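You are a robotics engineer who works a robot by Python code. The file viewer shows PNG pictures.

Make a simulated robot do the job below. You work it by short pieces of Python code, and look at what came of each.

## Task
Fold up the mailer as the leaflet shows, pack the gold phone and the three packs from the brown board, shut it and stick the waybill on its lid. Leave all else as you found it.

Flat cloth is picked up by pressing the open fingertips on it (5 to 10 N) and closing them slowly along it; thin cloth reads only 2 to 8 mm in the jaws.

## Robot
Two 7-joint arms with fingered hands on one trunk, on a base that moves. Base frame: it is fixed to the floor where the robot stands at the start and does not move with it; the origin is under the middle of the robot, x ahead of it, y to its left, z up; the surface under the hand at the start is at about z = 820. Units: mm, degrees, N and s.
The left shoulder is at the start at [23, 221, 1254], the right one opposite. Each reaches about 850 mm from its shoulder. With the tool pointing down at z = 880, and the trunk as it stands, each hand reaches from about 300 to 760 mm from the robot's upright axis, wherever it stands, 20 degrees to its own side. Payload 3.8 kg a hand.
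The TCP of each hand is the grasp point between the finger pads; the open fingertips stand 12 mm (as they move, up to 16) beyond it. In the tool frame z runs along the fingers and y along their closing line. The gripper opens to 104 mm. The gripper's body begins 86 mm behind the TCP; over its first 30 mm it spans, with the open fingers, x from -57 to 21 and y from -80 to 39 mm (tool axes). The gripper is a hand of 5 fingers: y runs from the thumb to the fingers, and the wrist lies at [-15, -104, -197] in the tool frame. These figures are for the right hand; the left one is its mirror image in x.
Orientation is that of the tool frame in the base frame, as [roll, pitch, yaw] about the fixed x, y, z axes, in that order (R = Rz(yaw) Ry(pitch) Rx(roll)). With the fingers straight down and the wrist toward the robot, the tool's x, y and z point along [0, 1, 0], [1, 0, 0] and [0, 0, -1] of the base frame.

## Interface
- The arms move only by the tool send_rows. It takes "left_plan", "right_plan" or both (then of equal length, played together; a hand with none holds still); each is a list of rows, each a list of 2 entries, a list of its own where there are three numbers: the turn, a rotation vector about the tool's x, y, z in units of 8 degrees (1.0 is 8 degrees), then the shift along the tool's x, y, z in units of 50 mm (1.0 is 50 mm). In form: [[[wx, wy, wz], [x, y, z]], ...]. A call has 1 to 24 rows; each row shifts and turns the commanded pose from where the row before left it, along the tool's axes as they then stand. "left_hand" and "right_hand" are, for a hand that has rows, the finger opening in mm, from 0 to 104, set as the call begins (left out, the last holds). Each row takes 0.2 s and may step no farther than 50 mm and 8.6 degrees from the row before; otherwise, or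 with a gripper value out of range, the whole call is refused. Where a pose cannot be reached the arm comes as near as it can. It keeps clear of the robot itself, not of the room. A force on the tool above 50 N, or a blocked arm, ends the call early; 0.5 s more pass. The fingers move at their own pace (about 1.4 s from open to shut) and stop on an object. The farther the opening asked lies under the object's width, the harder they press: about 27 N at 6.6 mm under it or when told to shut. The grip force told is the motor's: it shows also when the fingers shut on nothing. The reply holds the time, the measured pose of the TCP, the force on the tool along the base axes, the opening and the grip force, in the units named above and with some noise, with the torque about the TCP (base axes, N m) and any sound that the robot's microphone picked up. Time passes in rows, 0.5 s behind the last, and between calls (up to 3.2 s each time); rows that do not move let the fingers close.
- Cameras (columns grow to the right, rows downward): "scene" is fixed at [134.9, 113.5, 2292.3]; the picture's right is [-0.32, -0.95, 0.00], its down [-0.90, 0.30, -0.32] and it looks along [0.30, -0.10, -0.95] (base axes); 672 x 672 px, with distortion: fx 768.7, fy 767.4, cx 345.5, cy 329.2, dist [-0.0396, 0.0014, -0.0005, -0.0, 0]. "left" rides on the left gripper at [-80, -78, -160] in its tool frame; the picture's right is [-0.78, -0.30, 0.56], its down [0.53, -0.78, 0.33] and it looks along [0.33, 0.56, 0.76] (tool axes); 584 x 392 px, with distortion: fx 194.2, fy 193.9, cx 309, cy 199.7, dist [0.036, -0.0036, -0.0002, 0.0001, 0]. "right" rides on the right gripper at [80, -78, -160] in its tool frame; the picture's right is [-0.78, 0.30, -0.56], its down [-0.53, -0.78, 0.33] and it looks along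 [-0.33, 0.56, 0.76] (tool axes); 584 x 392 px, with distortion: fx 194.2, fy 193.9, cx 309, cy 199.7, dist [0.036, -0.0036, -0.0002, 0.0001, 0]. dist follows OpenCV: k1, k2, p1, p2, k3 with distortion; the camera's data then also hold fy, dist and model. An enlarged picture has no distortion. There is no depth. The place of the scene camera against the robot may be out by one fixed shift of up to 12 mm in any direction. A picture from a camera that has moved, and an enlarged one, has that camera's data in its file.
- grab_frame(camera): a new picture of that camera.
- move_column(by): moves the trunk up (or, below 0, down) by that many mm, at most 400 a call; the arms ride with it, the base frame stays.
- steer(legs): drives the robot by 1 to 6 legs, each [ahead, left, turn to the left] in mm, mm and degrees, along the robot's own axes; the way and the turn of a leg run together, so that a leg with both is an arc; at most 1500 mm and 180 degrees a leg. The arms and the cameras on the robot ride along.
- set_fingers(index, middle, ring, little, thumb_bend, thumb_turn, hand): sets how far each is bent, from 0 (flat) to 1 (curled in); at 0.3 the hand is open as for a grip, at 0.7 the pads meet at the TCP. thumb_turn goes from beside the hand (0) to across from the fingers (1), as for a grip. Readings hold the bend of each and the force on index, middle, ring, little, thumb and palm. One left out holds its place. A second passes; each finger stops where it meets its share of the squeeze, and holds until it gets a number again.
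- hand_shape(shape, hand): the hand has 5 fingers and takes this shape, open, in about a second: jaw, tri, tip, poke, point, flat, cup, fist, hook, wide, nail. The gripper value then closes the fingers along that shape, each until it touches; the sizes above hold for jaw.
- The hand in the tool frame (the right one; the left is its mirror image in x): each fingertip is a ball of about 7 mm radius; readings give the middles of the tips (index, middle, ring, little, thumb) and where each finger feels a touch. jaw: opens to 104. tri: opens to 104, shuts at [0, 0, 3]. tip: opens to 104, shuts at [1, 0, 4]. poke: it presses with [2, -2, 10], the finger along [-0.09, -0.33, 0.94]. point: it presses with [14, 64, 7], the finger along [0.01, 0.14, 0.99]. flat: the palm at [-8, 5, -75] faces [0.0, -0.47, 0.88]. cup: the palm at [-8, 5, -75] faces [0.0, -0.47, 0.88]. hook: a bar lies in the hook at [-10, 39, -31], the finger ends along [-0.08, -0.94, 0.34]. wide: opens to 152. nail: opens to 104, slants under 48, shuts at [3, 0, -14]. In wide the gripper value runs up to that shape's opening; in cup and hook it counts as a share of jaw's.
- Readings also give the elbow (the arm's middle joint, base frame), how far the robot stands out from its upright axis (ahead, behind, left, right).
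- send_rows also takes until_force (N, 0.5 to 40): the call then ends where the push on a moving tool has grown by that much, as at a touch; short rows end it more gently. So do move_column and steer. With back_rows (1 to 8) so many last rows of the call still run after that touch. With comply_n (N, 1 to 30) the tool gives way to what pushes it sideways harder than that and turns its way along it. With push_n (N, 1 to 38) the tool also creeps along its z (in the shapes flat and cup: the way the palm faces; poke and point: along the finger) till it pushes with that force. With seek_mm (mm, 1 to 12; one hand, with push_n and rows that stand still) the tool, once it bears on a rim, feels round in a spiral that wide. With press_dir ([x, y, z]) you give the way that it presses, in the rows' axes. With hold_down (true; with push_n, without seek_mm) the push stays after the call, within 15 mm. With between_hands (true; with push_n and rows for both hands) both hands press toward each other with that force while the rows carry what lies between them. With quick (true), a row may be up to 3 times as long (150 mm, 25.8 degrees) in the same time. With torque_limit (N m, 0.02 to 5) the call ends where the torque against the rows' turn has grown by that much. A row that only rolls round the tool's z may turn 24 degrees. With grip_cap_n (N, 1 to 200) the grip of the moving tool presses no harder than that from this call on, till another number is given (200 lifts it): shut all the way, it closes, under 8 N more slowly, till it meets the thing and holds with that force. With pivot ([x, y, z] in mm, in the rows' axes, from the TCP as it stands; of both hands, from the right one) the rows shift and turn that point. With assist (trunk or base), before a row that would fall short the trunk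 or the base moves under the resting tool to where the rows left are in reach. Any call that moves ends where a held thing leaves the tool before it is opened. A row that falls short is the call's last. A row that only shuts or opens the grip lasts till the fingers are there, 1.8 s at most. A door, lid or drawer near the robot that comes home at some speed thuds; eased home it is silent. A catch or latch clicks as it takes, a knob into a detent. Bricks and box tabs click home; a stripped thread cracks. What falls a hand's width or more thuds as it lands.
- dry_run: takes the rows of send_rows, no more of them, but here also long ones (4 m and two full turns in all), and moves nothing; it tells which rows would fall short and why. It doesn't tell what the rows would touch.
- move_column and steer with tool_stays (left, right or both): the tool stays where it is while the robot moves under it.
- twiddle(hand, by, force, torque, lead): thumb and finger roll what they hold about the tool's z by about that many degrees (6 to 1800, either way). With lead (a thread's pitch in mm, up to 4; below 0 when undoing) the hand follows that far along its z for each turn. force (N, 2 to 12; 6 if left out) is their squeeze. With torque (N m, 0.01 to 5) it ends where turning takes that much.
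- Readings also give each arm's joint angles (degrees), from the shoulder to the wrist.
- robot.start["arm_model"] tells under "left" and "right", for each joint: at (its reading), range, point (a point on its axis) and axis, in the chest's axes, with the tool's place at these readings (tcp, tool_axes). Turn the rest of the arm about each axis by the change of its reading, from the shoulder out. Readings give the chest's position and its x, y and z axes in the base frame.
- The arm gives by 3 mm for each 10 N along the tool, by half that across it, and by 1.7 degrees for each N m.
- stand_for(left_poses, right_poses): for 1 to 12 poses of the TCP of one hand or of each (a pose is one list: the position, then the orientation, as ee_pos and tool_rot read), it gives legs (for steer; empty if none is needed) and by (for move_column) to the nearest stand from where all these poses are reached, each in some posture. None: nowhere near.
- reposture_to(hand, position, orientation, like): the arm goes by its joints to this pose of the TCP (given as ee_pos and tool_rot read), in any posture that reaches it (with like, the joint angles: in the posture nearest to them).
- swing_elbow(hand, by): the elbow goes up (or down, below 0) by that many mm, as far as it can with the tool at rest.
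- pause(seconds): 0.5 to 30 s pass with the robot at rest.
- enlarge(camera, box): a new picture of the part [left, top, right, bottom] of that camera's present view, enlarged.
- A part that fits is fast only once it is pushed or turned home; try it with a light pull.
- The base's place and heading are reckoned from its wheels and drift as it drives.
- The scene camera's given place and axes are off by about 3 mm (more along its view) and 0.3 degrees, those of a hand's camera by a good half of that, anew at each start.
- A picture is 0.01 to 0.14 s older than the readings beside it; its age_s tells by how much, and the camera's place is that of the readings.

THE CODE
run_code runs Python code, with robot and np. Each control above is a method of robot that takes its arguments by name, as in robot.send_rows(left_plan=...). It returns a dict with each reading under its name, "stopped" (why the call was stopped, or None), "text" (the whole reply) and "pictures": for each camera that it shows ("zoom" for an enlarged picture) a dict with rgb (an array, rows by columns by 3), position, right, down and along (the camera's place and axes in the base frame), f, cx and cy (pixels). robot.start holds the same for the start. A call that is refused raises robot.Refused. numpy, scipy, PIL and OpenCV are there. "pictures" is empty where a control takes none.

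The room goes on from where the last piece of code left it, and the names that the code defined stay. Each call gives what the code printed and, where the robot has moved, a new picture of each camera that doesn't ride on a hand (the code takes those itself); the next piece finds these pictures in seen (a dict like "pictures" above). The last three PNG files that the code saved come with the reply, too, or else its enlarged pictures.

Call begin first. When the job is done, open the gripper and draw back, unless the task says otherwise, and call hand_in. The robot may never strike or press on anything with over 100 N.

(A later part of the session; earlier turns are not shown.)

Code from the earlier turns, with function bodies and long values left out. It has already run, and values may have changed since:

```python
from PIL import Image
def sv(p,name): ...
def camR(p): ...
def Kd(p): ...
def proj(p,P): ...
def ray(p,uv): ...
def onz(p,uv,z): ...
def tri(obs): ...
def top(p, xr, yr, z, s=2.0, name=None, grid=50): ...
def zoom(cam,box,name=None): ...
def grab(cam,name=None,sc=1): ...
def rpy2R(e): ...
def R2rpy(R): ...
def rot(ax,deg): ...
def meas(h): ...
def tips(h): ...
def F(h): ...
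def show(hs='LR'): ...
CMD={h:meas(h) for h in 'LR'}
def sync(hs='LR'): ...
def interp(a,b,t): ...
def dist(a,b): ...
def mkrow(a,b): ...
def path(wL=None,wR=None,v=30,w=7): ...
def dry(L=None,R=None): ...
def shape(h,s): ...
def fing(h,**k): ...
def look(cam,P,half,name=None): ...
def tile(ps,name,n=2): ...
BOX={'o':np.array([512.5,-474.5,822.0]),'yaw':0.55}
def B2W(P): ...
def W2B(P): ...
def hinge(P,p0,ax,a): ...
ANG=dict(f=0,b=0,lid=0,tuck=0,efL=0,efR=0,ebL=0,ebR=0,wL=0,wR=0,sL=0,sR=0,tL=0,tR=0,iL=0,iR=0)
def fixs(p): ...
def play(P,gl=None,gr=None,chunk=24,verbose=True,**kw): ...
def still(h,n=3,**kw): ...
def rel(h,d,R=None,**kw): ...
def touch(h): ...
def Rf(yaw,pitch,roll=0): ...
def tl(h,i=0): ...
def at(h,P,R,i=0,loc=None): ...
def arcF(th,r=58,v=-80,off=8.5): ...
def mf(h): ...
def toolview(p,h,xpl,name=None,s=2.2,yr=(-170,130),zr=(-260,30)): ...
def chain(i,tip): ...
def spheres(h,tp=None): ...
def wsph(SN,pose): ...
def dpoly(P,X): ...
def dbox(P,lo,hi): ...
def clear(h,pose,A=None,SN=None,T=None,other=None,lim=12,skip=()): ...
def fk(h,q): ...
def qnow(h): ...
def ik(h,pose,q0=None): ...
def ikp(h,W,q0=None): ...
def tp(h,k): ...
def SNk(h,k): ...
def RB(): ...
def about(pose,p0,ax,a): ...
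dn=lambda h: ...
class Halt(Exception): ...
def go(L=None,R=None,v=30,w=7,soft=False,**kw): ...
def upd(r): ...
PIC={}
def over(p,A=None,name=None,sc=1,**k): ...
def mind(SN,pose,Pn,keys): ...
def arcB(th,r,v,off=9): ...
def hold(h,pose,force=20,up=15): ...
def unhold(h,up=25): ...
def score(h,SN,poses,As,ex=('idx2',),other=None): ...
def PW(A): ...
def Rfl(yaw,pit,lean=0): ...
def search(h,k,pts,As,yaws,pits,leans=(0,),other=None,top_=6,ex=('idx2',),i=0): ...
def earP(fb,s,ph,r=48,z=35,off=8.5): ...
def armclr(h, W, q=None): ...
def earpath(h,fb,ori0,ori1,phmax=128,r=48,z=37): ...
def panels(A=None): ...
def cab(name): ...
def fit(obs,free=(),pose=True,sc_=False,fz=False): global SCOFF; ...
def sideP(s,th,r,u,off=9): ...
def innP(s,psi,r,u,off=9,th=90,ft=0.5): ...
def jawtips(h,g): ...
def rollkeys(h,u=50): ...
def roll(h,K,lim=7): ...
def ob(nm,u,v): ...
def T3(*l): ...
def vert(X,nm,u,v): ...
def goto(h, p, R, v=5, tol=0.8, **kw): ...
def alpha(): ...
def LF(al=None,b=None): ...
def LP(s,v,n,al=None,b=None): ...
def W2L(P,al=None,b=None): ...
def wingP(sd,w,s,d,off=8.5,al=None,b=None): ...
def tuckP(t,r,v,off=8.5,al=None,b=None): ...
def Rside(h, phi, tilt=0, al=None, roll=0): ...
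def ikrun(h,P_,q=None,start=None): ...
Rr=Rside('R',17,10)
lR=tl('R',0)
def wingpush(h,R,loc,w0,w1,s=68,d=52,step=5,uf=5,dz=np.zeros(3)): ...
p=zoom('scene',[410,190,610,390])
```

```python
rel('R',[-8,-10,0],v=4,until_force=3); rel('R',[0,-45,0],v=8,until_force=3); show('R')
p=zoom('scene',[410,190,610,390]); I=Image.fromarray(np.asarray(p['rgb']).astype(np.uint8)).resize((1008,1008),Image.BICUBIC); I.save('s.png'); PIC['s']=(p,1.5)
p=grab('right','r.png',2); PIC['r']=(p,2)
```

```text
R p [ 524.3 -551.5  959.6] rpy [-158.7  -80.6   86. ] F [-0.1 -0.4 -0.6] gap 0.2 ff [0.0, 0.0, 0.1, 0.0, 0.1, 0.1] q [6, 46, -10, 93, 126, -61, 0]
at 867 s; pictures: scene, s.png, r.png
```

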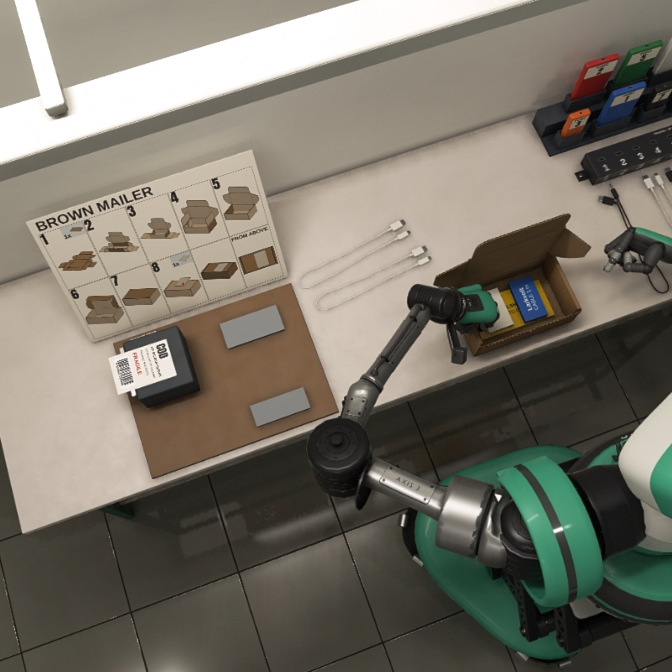

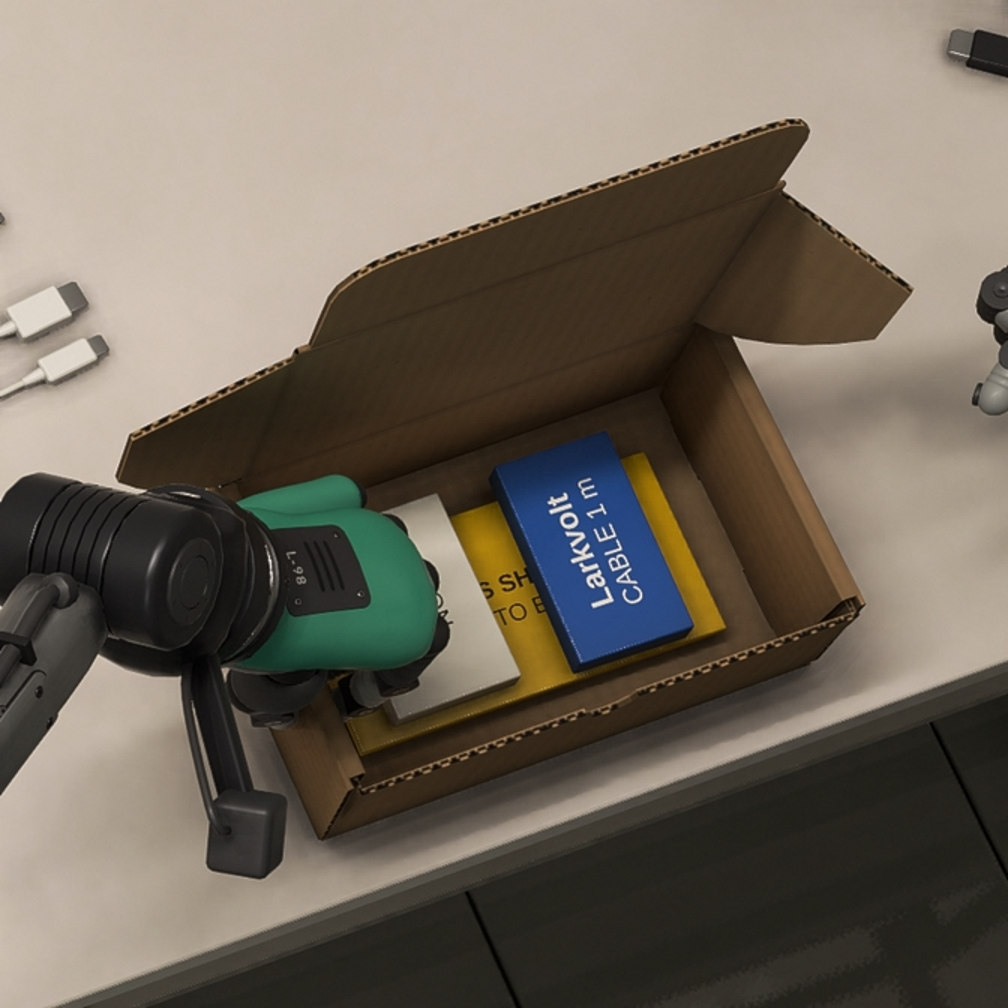

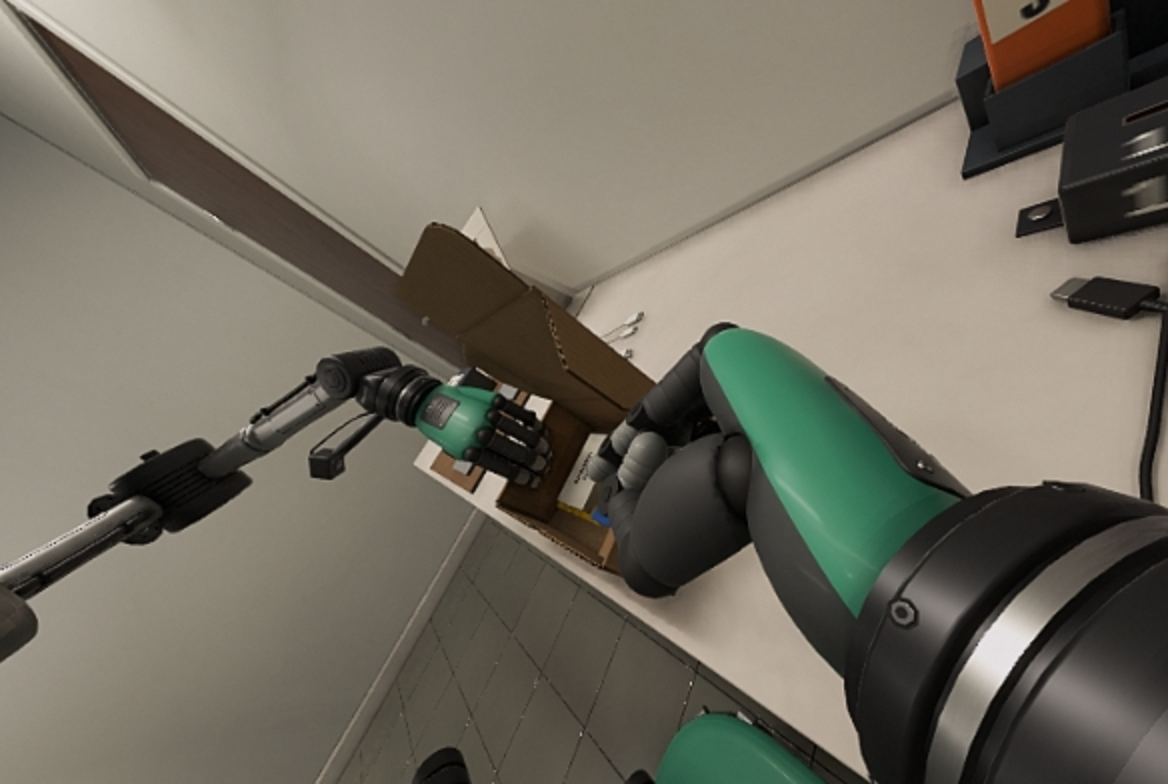

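```python
fit({'s':[('wL',4,132,436),('wL',3,117,477),('wR',4,912,290),('lid',1,296,350),('lid',2,783,184),('sR',1,863,605),('f',1,359,791),('f',2,855,616),('sL',0,326,838),('base',3,812,662),('wR',3,877,338)]},free=('b','lid','wR'))
print(alpha())
Rr=Rside('R',10,10)
st=at('R',wingP(-1,ANG['wR'],72,42,20),Rr,loc=lR)
print(clear('R',st,lim=25))
go(R=[(st[0]+[0,-30,0],Rr),st],v=8,until_force=3)
wingpush('R',Rr,lR,ANG['wR'],85,d=42,s=72); show('L')
p=zoom('scene',[410,190,610,390]); over(p,{'wR':85},'s.png',1.5)
```

```text
o [ 476.  -388.3  822.5] yaw 1.80 SCOFF [  3. -13.   0.] {'b': 92.4, 'lid': -1.6, 'wR': 50.0} res [1.  0.4 0.7 0.2 0.9 0.1 0.8 1.5 1.9 0.8 0.4]
89.13086372632965
wR:11.6(idx2)
tip [  72.7 -110.1  -44.6] w~84.2 d~45.7 F [ 1.1 -1.6 -0.4] touch [[5.4, 3.5, 10.4], None, None, None, None]
L p [ 517.1 -284.2  872.1] rpy [-179.7    0.1   -0.3] F [-0.6  1.3  0.5] gap 3.6 ff [4.9, 4.7, 0.6, 1.8, 12.9, 0.0] q [73, 51, -89, 101, 102, -51, -51]
at 874 s; pictures: scene, s.png
```

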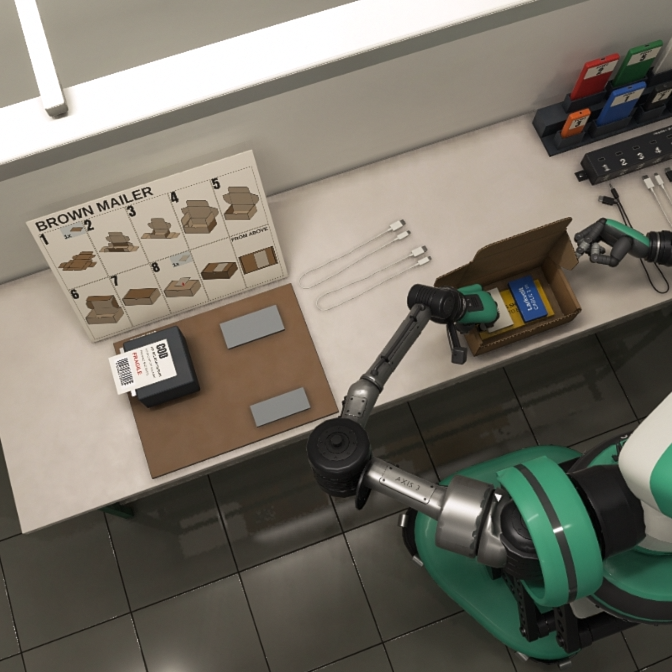

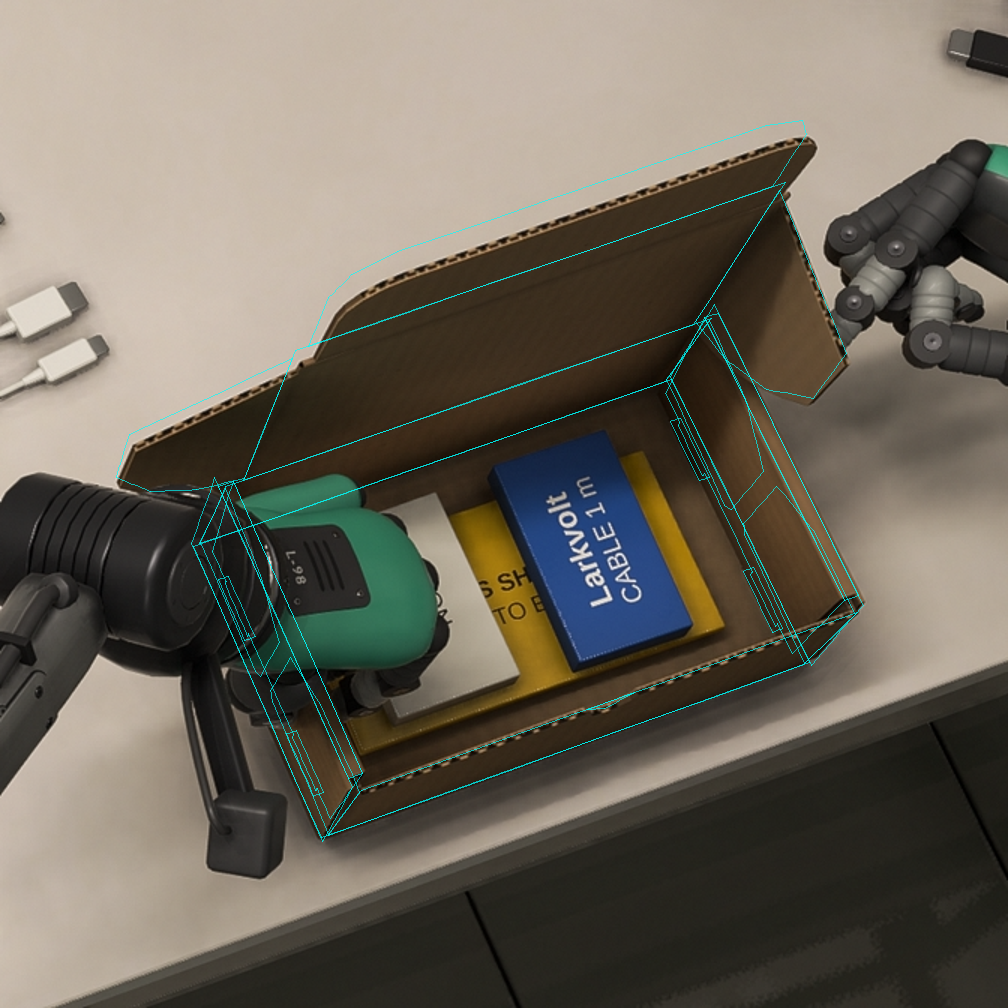

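```python
wingpush('R',Rr,lR,85,95,d=42,s=72)
p=zoom('scene',[410,190,610,390]); over(p,{'wR':95},'s0.png',1.2)
go(R=[at('R',wingP(-1,w,72,42),Rr,loc=lR) for w in (85,75,65,55,45)],v=6,until_force=4,soft=True)
rel('R',[0,-40,0],v=15)
still('L',4,gl=40); sync('L'); rel('L',[0,0,55],v=8,until_force=3); rel('L',[-10,90,20],v=25)
p=zoom('scene',[410,190,610,390]); I=Image.fromarray(np.asarray(p['rgb']).astype(np.uint8)).resize((1008,1008),Image.BICUBIC); I.save('s.png'); PIC['s']=(p,1.5)
p=grab('left','l.png',2); PIC['l']=(p,2)
```

```text
tip [  72.3 -101.9  -43.5] w~94.8 d~42.9 F [ 0.  -1.5  0.5] touch [[5.0, 5.3, 10.0], None, None, None, None]
at 886 s; pictures: scene, s0.png, s.png, l.png
```

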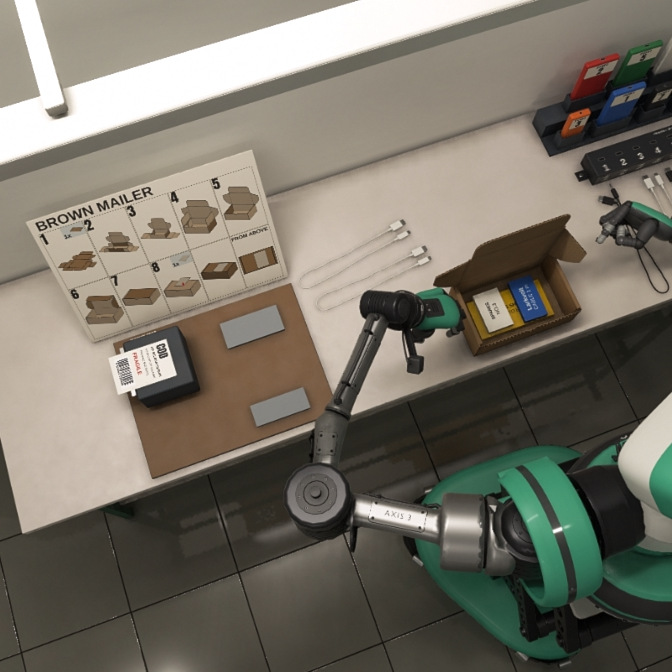

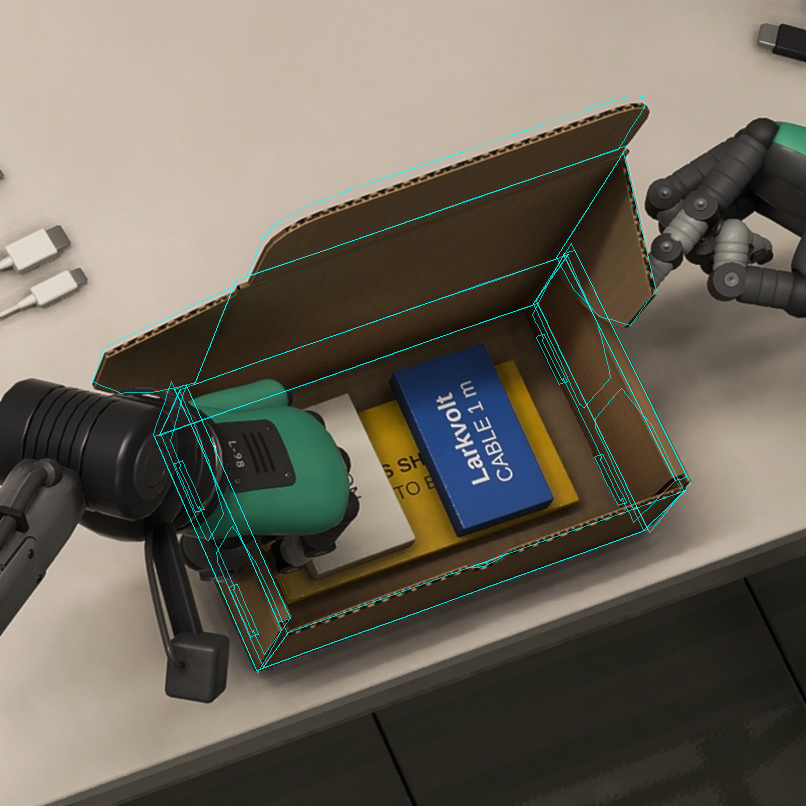

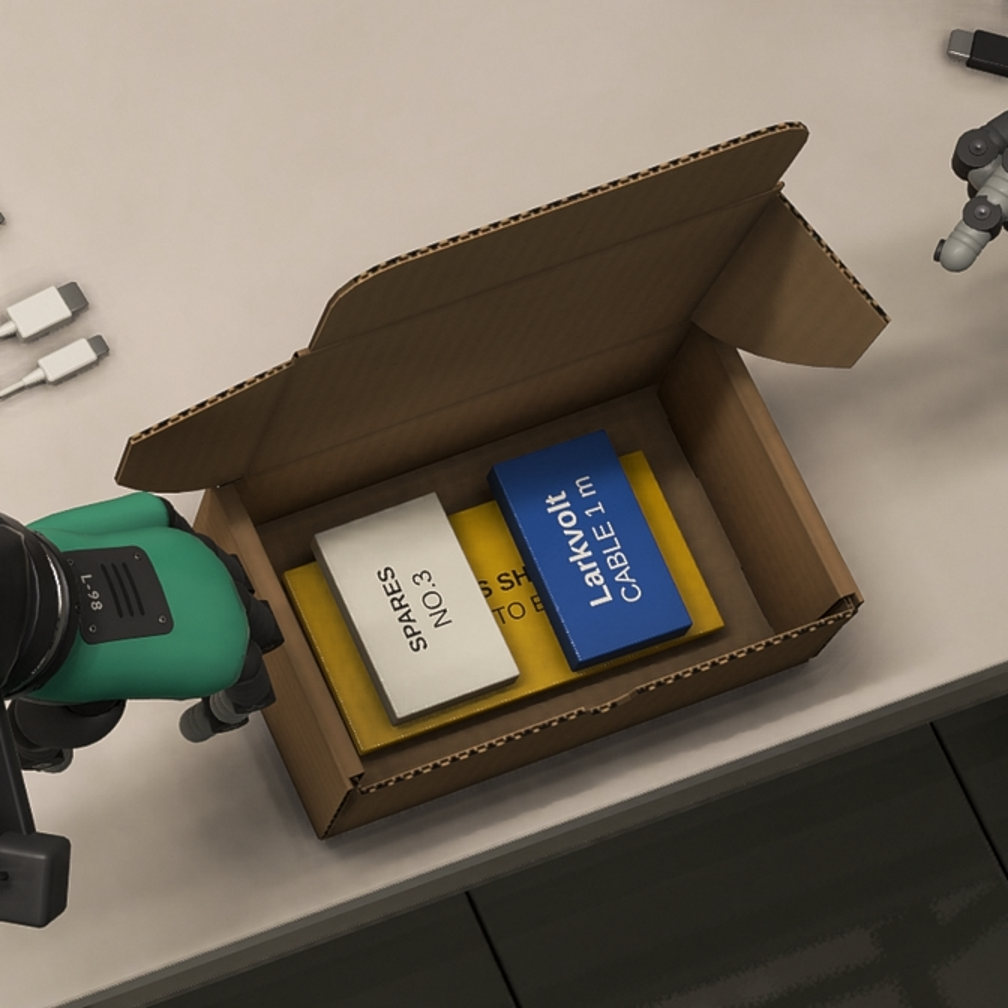

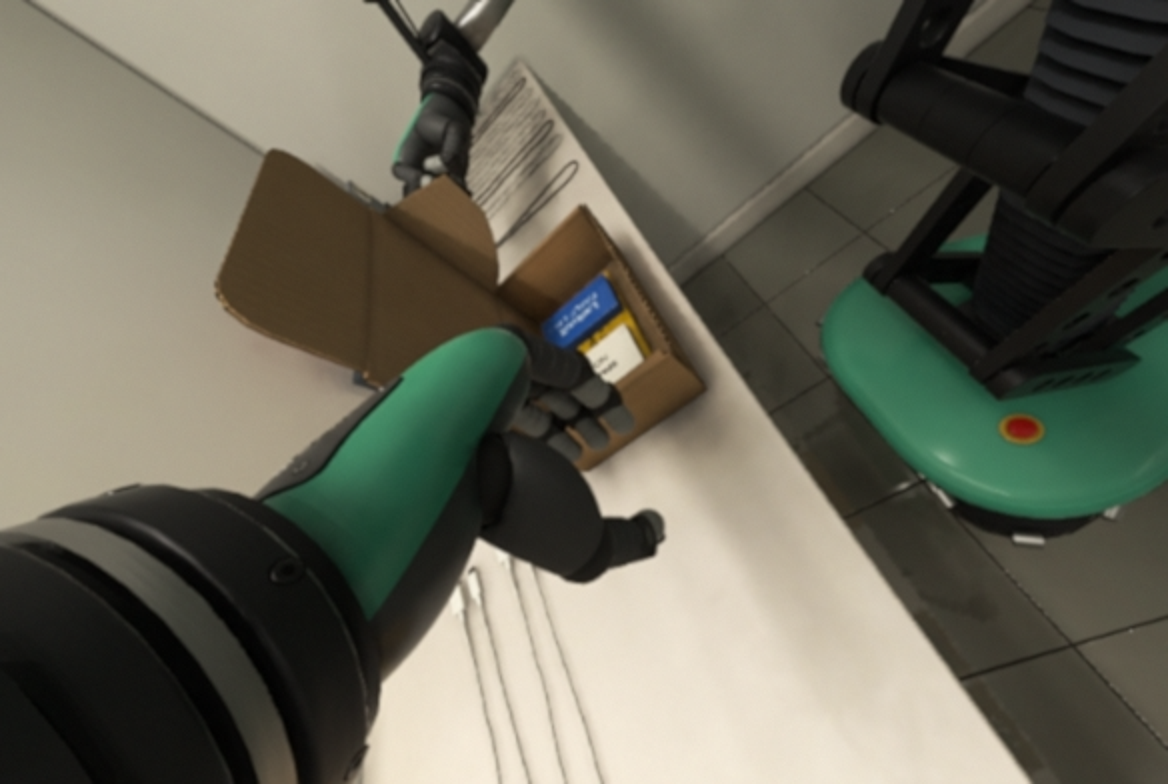

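```python
fit({'s':[('wL',4,131,439),('wL',3,116,480),('wR',4,888,321),('lid',1,295,353),('lid',2,782,185),('sR',1,863,603),('f',1,359,791),('f',2,855,614),('sL',0,326,838),('base',3,812,660),('wR',3,851,367)],
     'l':[('wR',4,444,175),('sL',0,706,388),('f',2,583,205)]},free=('b','lid','wR'))
print(alpha())
SNj=spheres('R',jawtips('R',36)); SN0=spheres('R',jawtips('R',5))
for u in (20,28,36):
  for lean in (0,-15,15,25):
    R=Rfl(90,0,0); R=RB()@rot('y',-lean)@RB().T@R
    ps=(B2W([u,-103.5,48]),R)
    print(u,lean,clear('R',ps,SN=SNj,lim=16,A={'lid':ANG['lid']+7}),'| shut',clear('R',ps,SN=SN0,lim=16,A={'lid':ANG['lid']+7},skip=('iR','sR','tR','efR','ebR')),ikrun('R',[ps]))
```

```text
o [ 477.  -388.8  822.5] yaw 2.22 SCOFF [  3. -13.   0.] {'b': 93.4, 'lid': -2.8, 'wR': 65.5} res [0.8 0.2 0.1 0.4 1.6 1.  1.3 2.3 1.4 1.4 1.1 2.9 2.3 3.3]
89.38829585024838
20 0 wR:-10.8(palm) f:7.8(idx1) sR:13.3(thb2) iR:14.6(idx2) tR:15.1(lit2) | shut wR:-10.8(palm) f:7.7(idx1) (np.float64(0.0006801688888788258), [[33, 43, -39, 104, 81, -77, -55]])
20 -15 wR:-11.3(palm) f:7.2(idx2) sR:13.3(thb2) tR:13.8(lit1) iR:13.8(lit1) | shut wR:-11.3(palm) f:7.1(idx2) (np.float64(0.00045609643940025063), [[40, 36, -42, 90, 88, -88, -52]])
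20 15 f:1.0(idx1) sR:13.3(thb2) iR:14.6(idx2) tR:15.9(lit2) | shut f:0.9(idx1) (np.float64(0.0010254448328807105), [[24, 48, -36, 115, 72, -65, -58]])
20 25 f:-4.4(idx1) sR:13.3(thb2) iR:14.6(idx2) | shut f:-4.4(idx1) (np.float64(0.0013755968252500245), [[16, 51, -33, 121, 64, -56, -60]])
28 0 wR:-13.0(palm) sR:13.3(thb2) iR:14.6(idx2) tR:15.1(lit2) f:15.7(idx1) | shut wR:-13.0(palm) f:15.7(idx1) (np.float64(0.0006576877243609368), [[34, 42, -40, 102, 81, -77, -56]])
28 -15 wR:-13.7(palm) sR:13.3(thb2) tR:13.8(lit1) iR:13.8(lit1) f:15.2(idx2) | shut wR:-13.7(palm) f:15.1(idx2) (np.float64(0.0004405962158134046), [[42, 35, -43, 88, 88, -88, -53]])
28 15 f:8.4(idx1) wR:9.0(palm) sR:13.3(thb2) iR:14.6(idx2) tR:15.9(lit2) | shut f:8.4(idx1) wR:9.0(palm) (np.float64(0.000987958749704365), [[25, 47, -36, 114, 72, -65, -58]])
28 25 f:2.9(idx0) sR:13.3(thb2) iR:14.6(idx2) | shut f:2.8(idx0) (np.float64(0.0013194575514032308), [[18, 50, -34, 120, 65, -56, -61]])
36 0 wR:-13.6(palm) sR:13.3(thb2) iR:14.6(idx2) tR:15.1(lit2) | shut wR:-13.6(palm) (np.float64(0.0006358583602160791), [[36, 41, -40, 100, 81, -77, -56]])
36 -15 wR:-14.1(palm) lid:8.3(palm) sR:13.3(thb2) tR:13.8(lit1) iR:13.8(lit1) | shut wR:-14.1(palm) lid:8.3(palm) (np.float64(0.0004256081951534153), [[43, 34, -43, 86, 88, -88, -54]])
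36 15 wR:1.1(palm) sR:13.3(thb2) iR:14.6(idx2) tR:15.9(lit2) | shut wR:1.1(palm) (np.float64(0.0009521810622128242), [[27, 46, -37, 112, 72, -65, -59]])
36 25 f:9.7(idx0) sR:13.3(thb2) iR:14.6(idx2) | shut f:9.7(idx0) (np.float64(0.0012661342657921395), [[19, 49, -34, 118, 65, -56, -61]])
at 886 s; pictures: none, as the robot has not moved
```

```python
Rpr=RB()@rot('y',-25)@RB().T@Rfl(90,0,0); pp=B2W([36,-103.5,48]); up_=-Rpr[:,2]
Rl=Rside('L',17,10)
rel('R',[-20,-40,20],v=25); shape('R','jaw')
wR_=[(pp+up_*55+[-10,-70,20],Rpr),(pp+up_*55,Rpr)]
print([clear('R',x,SN=SNj,lim=20) for x in wR_+[(pp+up_*25,Rpr)]]); print(dry(R=wR_))
go(R=wR_[0],gr=40,v=30); 
rel('L',[0,60,20],v=30); shape('L','poke'); lL=tp('L','poke')[0]
st=at('L',wingP(1,0,68,50,20),Rl,loc=lL)
wL_=[(st[0]+[-50,100,30],Rl),(st[0]+[5,70,0],Rl)]
print(dry(L=wL_+[st]), ikrun('L',wL_+[st]), armclr('L',wL_+[st]))
go(L=wL_,v=30)
goto('R',pp+up_*55,Rpr,v=15)
go(R=(CMD['R'][0]-up_*55,Rpr),v=5,until_force=2.5); show('R'); print(W2B(tips('R')).round(1))
lL=tl('L',0); print(lL); st=at('L',wingP(1,0,68,50,20),Rl,loc=lL)
go(L=st,v=8,until_force=3); show('L'); print(W2L(tips('L')[0]))
p=zoom('scene',[380,170,620,410]); over(p,None,'s.png',1.3)
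p=grab('left'); over(p,None,'l.png',2)
```

```text
['', 'f:16.5(idx2)', 'f:11.3(idx1) sR:13.3(thb2) tR:13.5(thb2) iR:14.6(idx2) efR:16.4(thb2)']
every row is in reach
right fingertips at the last pose, as now bent (base frame): [[486.0, -436.0, 917.0], [501.0, -435.0, 923.0], [515.0, -438.0, 932.0], [522.0, -440.0, 955.0], [495.0, -551.0, 920.0]]
every row is in reach
left fingertips at the last pose, as now bent (base frame): [[624.0, -239.0, 961.0], [630.0, -187.0, 959.0], [629.0, -180.0, 944.0], [630.0, -172.0, 931.0], [630.0, -200.0, 977.0]] (np.float64(0.002475003409219967), [[24, 60, -30, 80, 150, -60, -14], [37, 47, -37, 64, 143, -63, -15], [35, 45, -39, 74, 140, -53, -12]]) [144, 114, 114]
R p [ 517.4 -491.1  869.8] rpy [ 179.9   25.1 -177.6] F [ 0.1 -0.7  0.8] gap 39.4 ff [0.1, 0.1, 0.0, 0.0, 0.0, 0.0] q [16, 46, -31, 118, 64, -59, -63]
[[  31.8  -77.6   41.4]
 [  48.7  -75.9   48.6]
 [  60.9  -75.1   59.3]
 [  70.7  -72.9   76.9]
 [  37.6 -131.8   44.5]]
[-3.3 -1.2  3.1]
L p [ 619.1 -233.4  957.6] rpy [178.7  79.7  73.8] F [-0.4 -1.3  1.1] gap 0.0 ff [0.1, 0.0, 0.0, 0.0, 0.0, 0.0] q [34, 44, -37, 74, 138, -54, -10]
[[ 67.7 146.6  18.2]]
at 908 s; pictures: scene, s.png, l.png
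```

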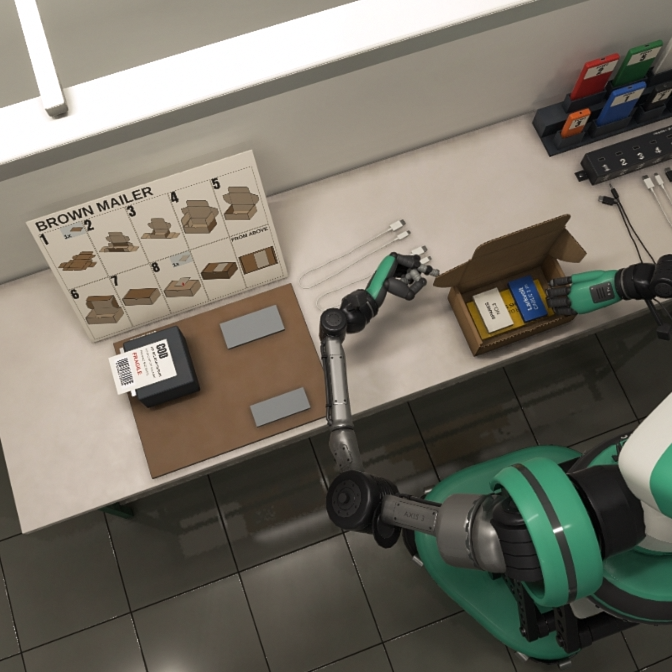

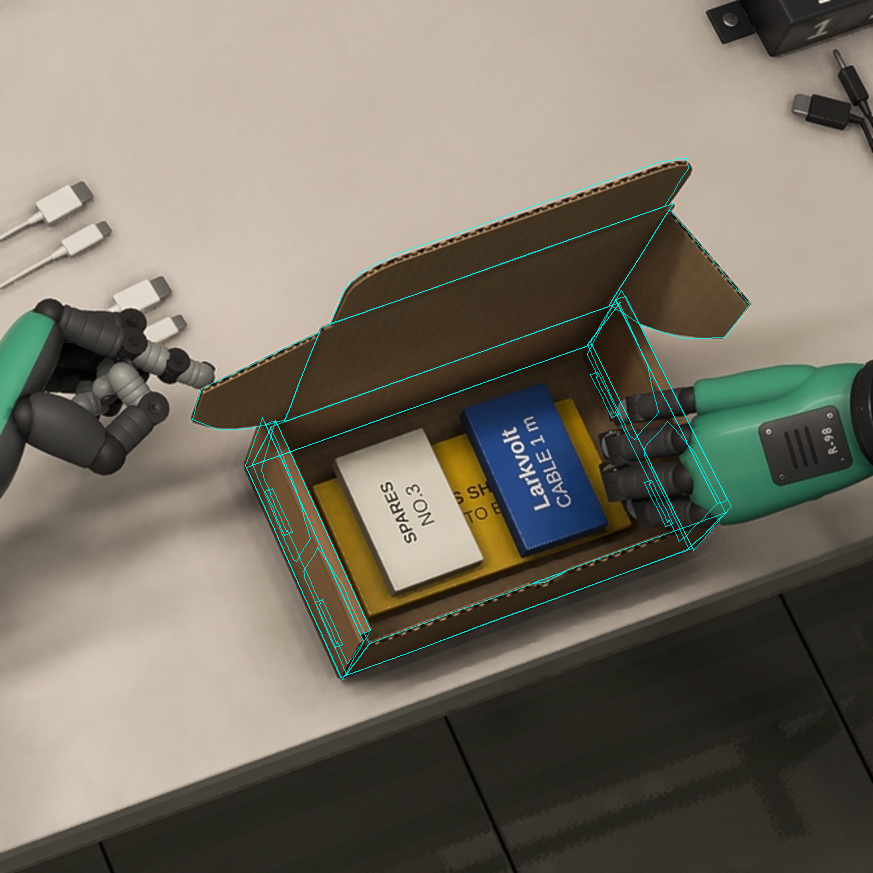

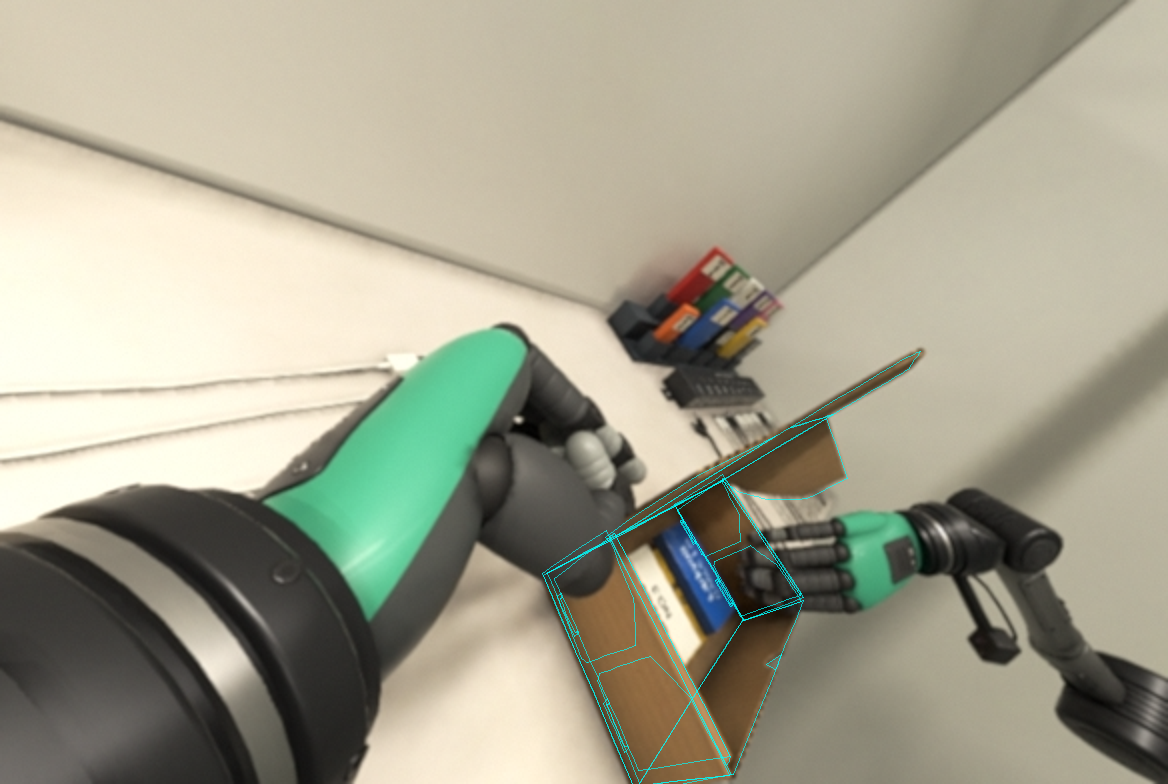

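```python
still('R',8,gr=0,grip_cap_n=18,comply_n=2); show('R'); print(W2B(tips('R')).round(1))
W=[at('L',LP(68,v,n),Rl,loc=lL) for v,n in ((148,8),(148,-10),(147,-25),(143,-42))]
go(L=W,v=5,until_force=5,soft=True); still('L',2); print(mf('L'),touch('L')); show('R')
p=zoom('scene',[400,200,600,400]); I=Image.fromarray(np.asarray(p['rgb']).astype(np.uint8)).resize((1008,1008),Image.BICUBIC); I.save('s.png'); PIC['s']=(p,1.5)
```

```text
R p [ 517.6 -491.3  869.4] rpy [-180.    25.1 -177.4] F [-0.3 -0.9  0.2] gap 4.0 ff [8.6, 5.0, 2.2, 0.6, 17.1, 0.0] q [16, 46, -31, 118, 64, -59, -64]
[[  33.6  -96.5   40.8]
 [  48.2  -96.7   47.9]
 [  62.   -96.4   59.2]
 [  69.7  -99.5   77.3]
 [  37.6 -115.6   43.9]]
[ 1.5  0.9 -0.1] [[-3.5, -7.9, 5.4], None, None, None, None]
R p [ 517.4 -491.   869.7] rpy [-179.8   25.3 -176.9] F [-1.  -0.9  0.7] gap 3.5 ff [5.1, 6.0, 3.5, 4.2, 18.0, 0.0] q [16, 46, -31, 118, 64, -59, -64]
at 915 s; pictures: scene, s.png
```

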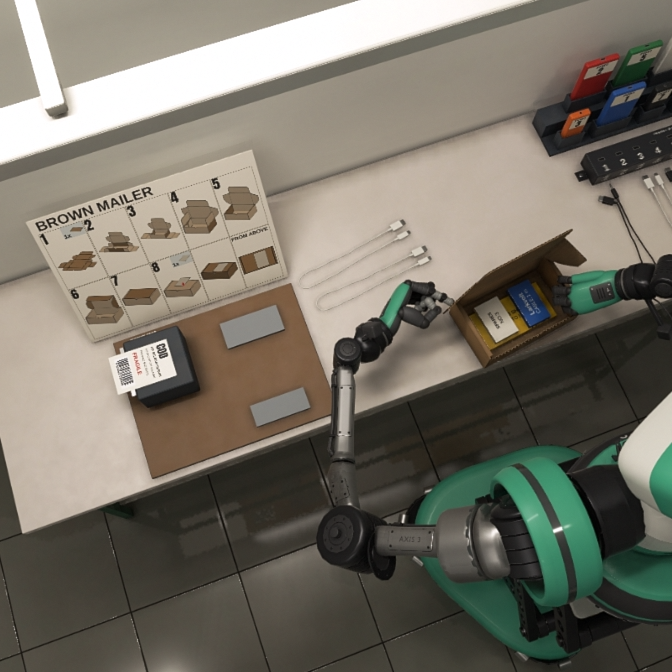

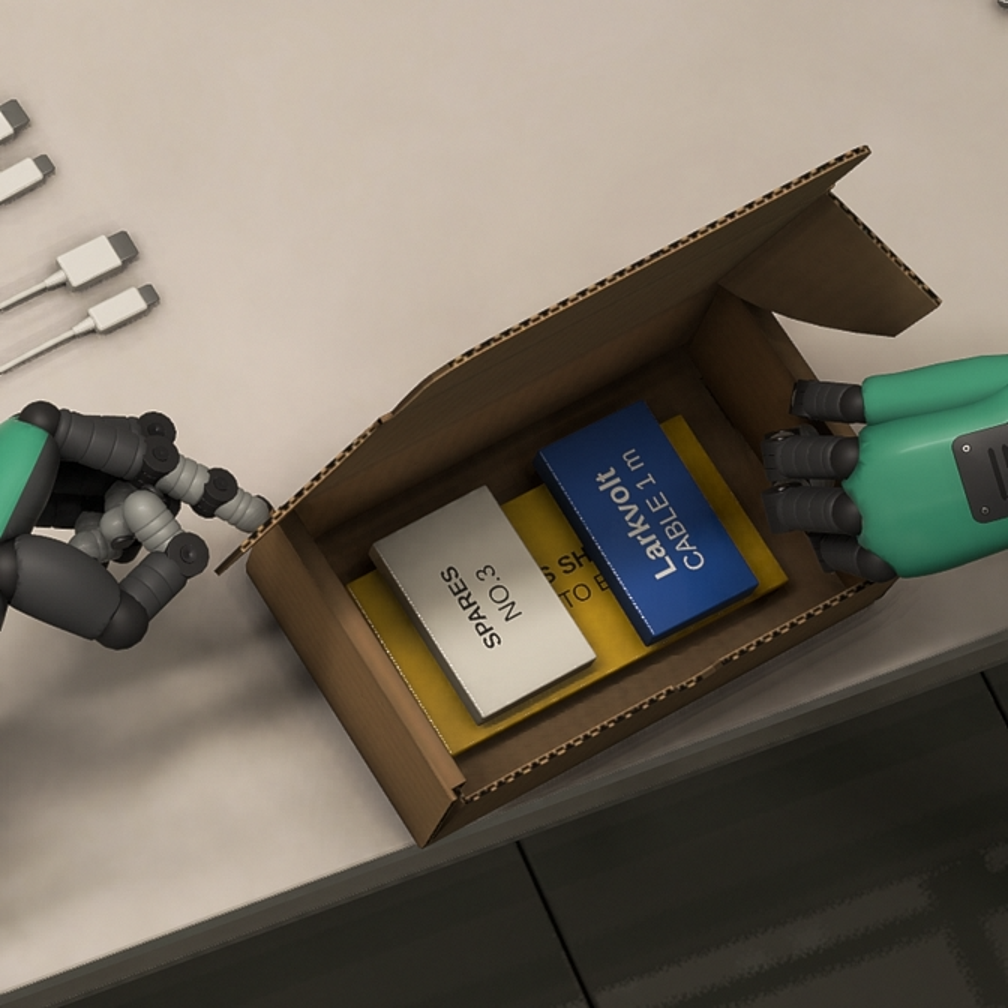

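```python
fit({'s':[('wL',3,217,573),('wL',4,243,546),('wR',4,940,302),('lid',1,381,419),('lid',2,832,188),('f',1,459,800),('sL',0,422,846),('wR',3,895,337),('sL',3,247,566),('kn',0,702,681),('kn',1,724,662)]},free=('b','lid','wL'))
print(alpha(),W2L(tips('L')[0]))
over(PIC['s'][0],None,'s.png',1.5)
```

```text
o [ 462.5 -397.   822.5] yaw 10.01 SCOFF [  3. -13.   0.] {'b': 90.8, 'lid': 8.8, 'wL': 15.0} res [ 0.6  0.8  1.5  0.5  1.9  2.5  1.4  0.5  0.7 10.   1.6]
80.4960064119413 [[ 69.4 138.2  -1.2]]
at 915 s; pictures: s.png
```

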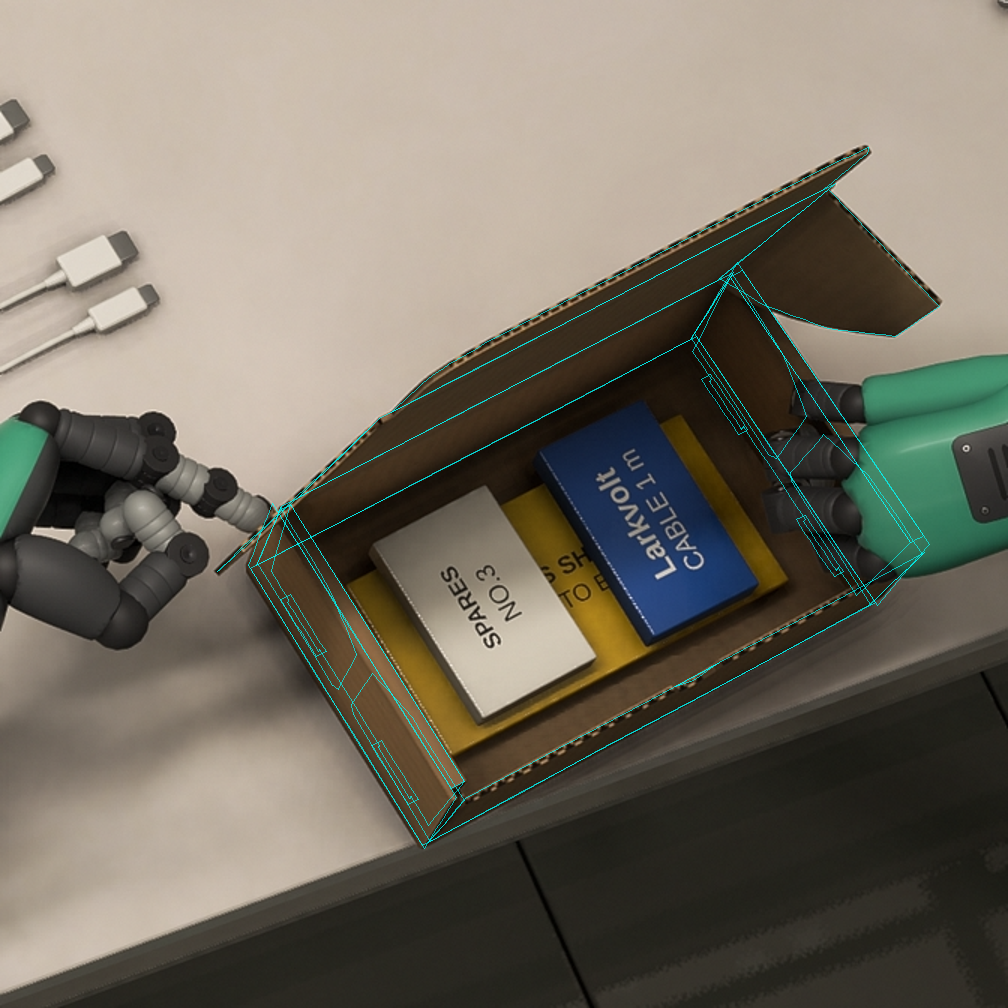

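```python
piv=meas('R')[0].copy(); o0=BOX['o'].copy(); y0=BOX['yaw']; R0=CMD['R']
go(L=at('L',wingP(1,15,68,49),Rl,loc=lL),v=3,until_force=4)
WL=[];WR=[]
for t in np.linspace(0,1,9)[1:]:
    Q=rot('z',-7*t); BOX['o']=piv+Q@(o0-piv); BOX['yaw']=y0-7*t
    WL.append(at('L',wingP(1,15+32*t,68,49),Rl,loc=lL)); WR.append((R0[0],Q@R0[1]))
go(L=WL,R=WR,v=5,w=2,until_force=5,soft=True); still('L',2); print(mf('L'),touch('L')); show()
p=zoom('scene',[400,200,600,400]); over(p,{'wL':47},'s.png',1.5)
```

```text
[1.9 1.4 0. ] [[-6.0, -6.2, 8.0], None, None, None, None]
L p [ 561.  -244.9  951.9] rpy [178.5  79.6  73.6] F [1.6 1.5 0.2] gap 0.0 ff [2.1, 0.0, 0.0, 0.1, 0.0, 0.0] q [21, 51, -34, 90, 140, -46, -12]
R p [ 517.1 -491.2  869.9] rpy [-179.5   25.2  176.1] F [-2.3 -2.4  1. ] gap 2.8 ff [4.3, 5.5, 3.5, 6.8, 20.5, 0.1] q [14, 46, -30, 121, 56, -58, -54]
at 920 s; pictures: scene, s.png
```

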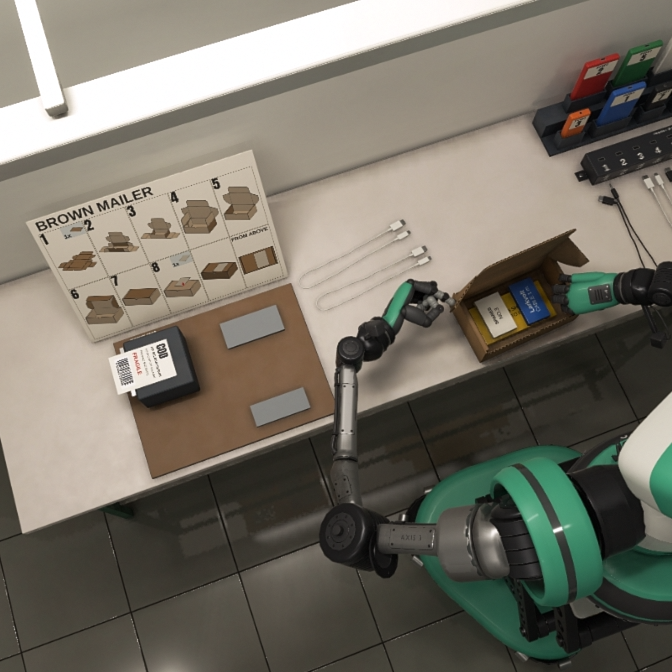

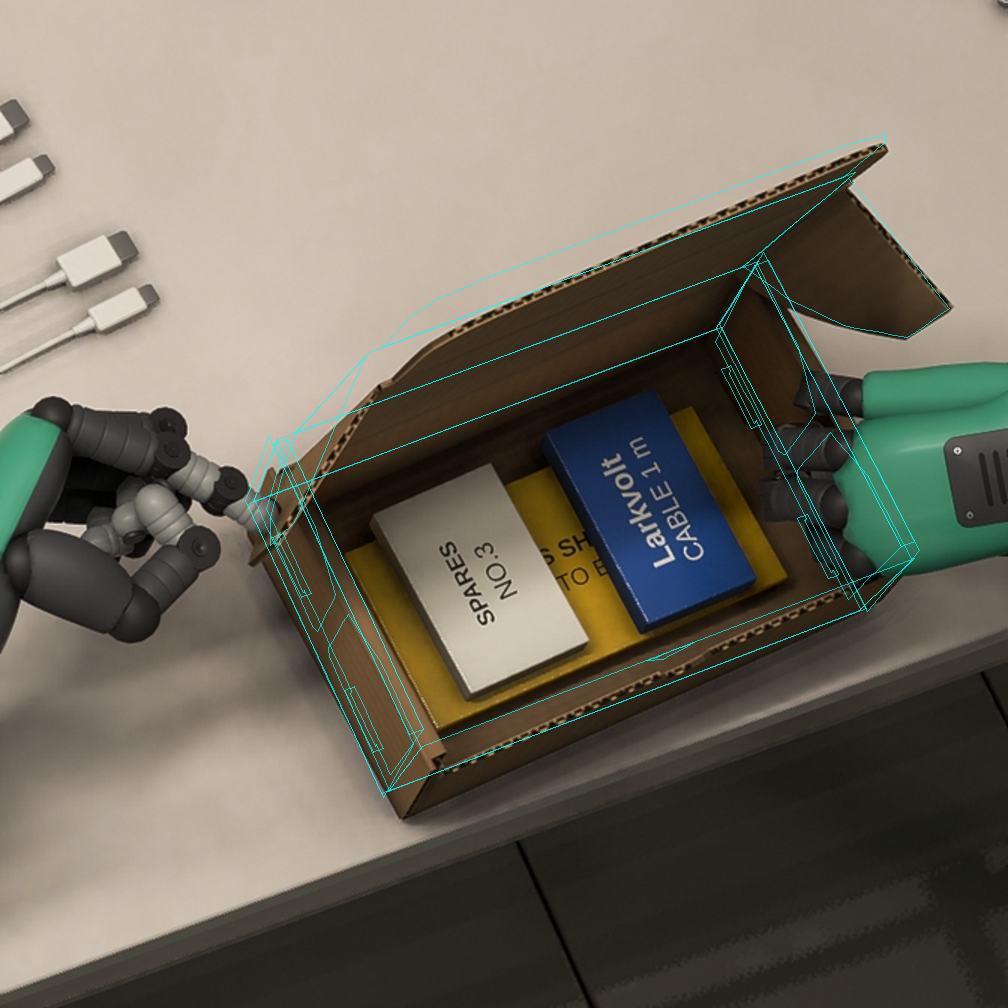

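```python
fit({'s':[('wL',3,251,564),('wL',4,279,538),('wR',4,952,308),('lid',1,380,387),('lid',2,850,184),('f',1,440,770),('sL',0,403,820),('wR',3,907,339),('kn',0,672,671),('kn',1,712,655)]},free=('b','lid','wL'))
print(alpha(),W2L(tips('L')[0]),tips('L')[0])
rel('L',[2,-14,0],v=3,until_force=5,soft=True); still('L',2); print(mf('L'),touch('L'))
p=zoom('scene',[400,200,600,400]); over(p,None,'s.png',1.5)
```

```text
o [ 468.2 -395.1  822.5] yaw 5.97 SCOFF [  3. -13.   0.] {'b': 90.2, 'lid': 10.1, 'wL': 34.2} res [0.6 1.4 1.2 0.9 1.6 1.9 0.8 0.1 3.2 1.2]
79.71733495450937 [[ 68.  141.  -18.3]] [ 555.  -244.2  956.2]
[ 1.6  2.  -0.3] [[-5.8, -3.6, 8.9], None, None, None, None]
at 922 s; pictures: scene, s.png
```

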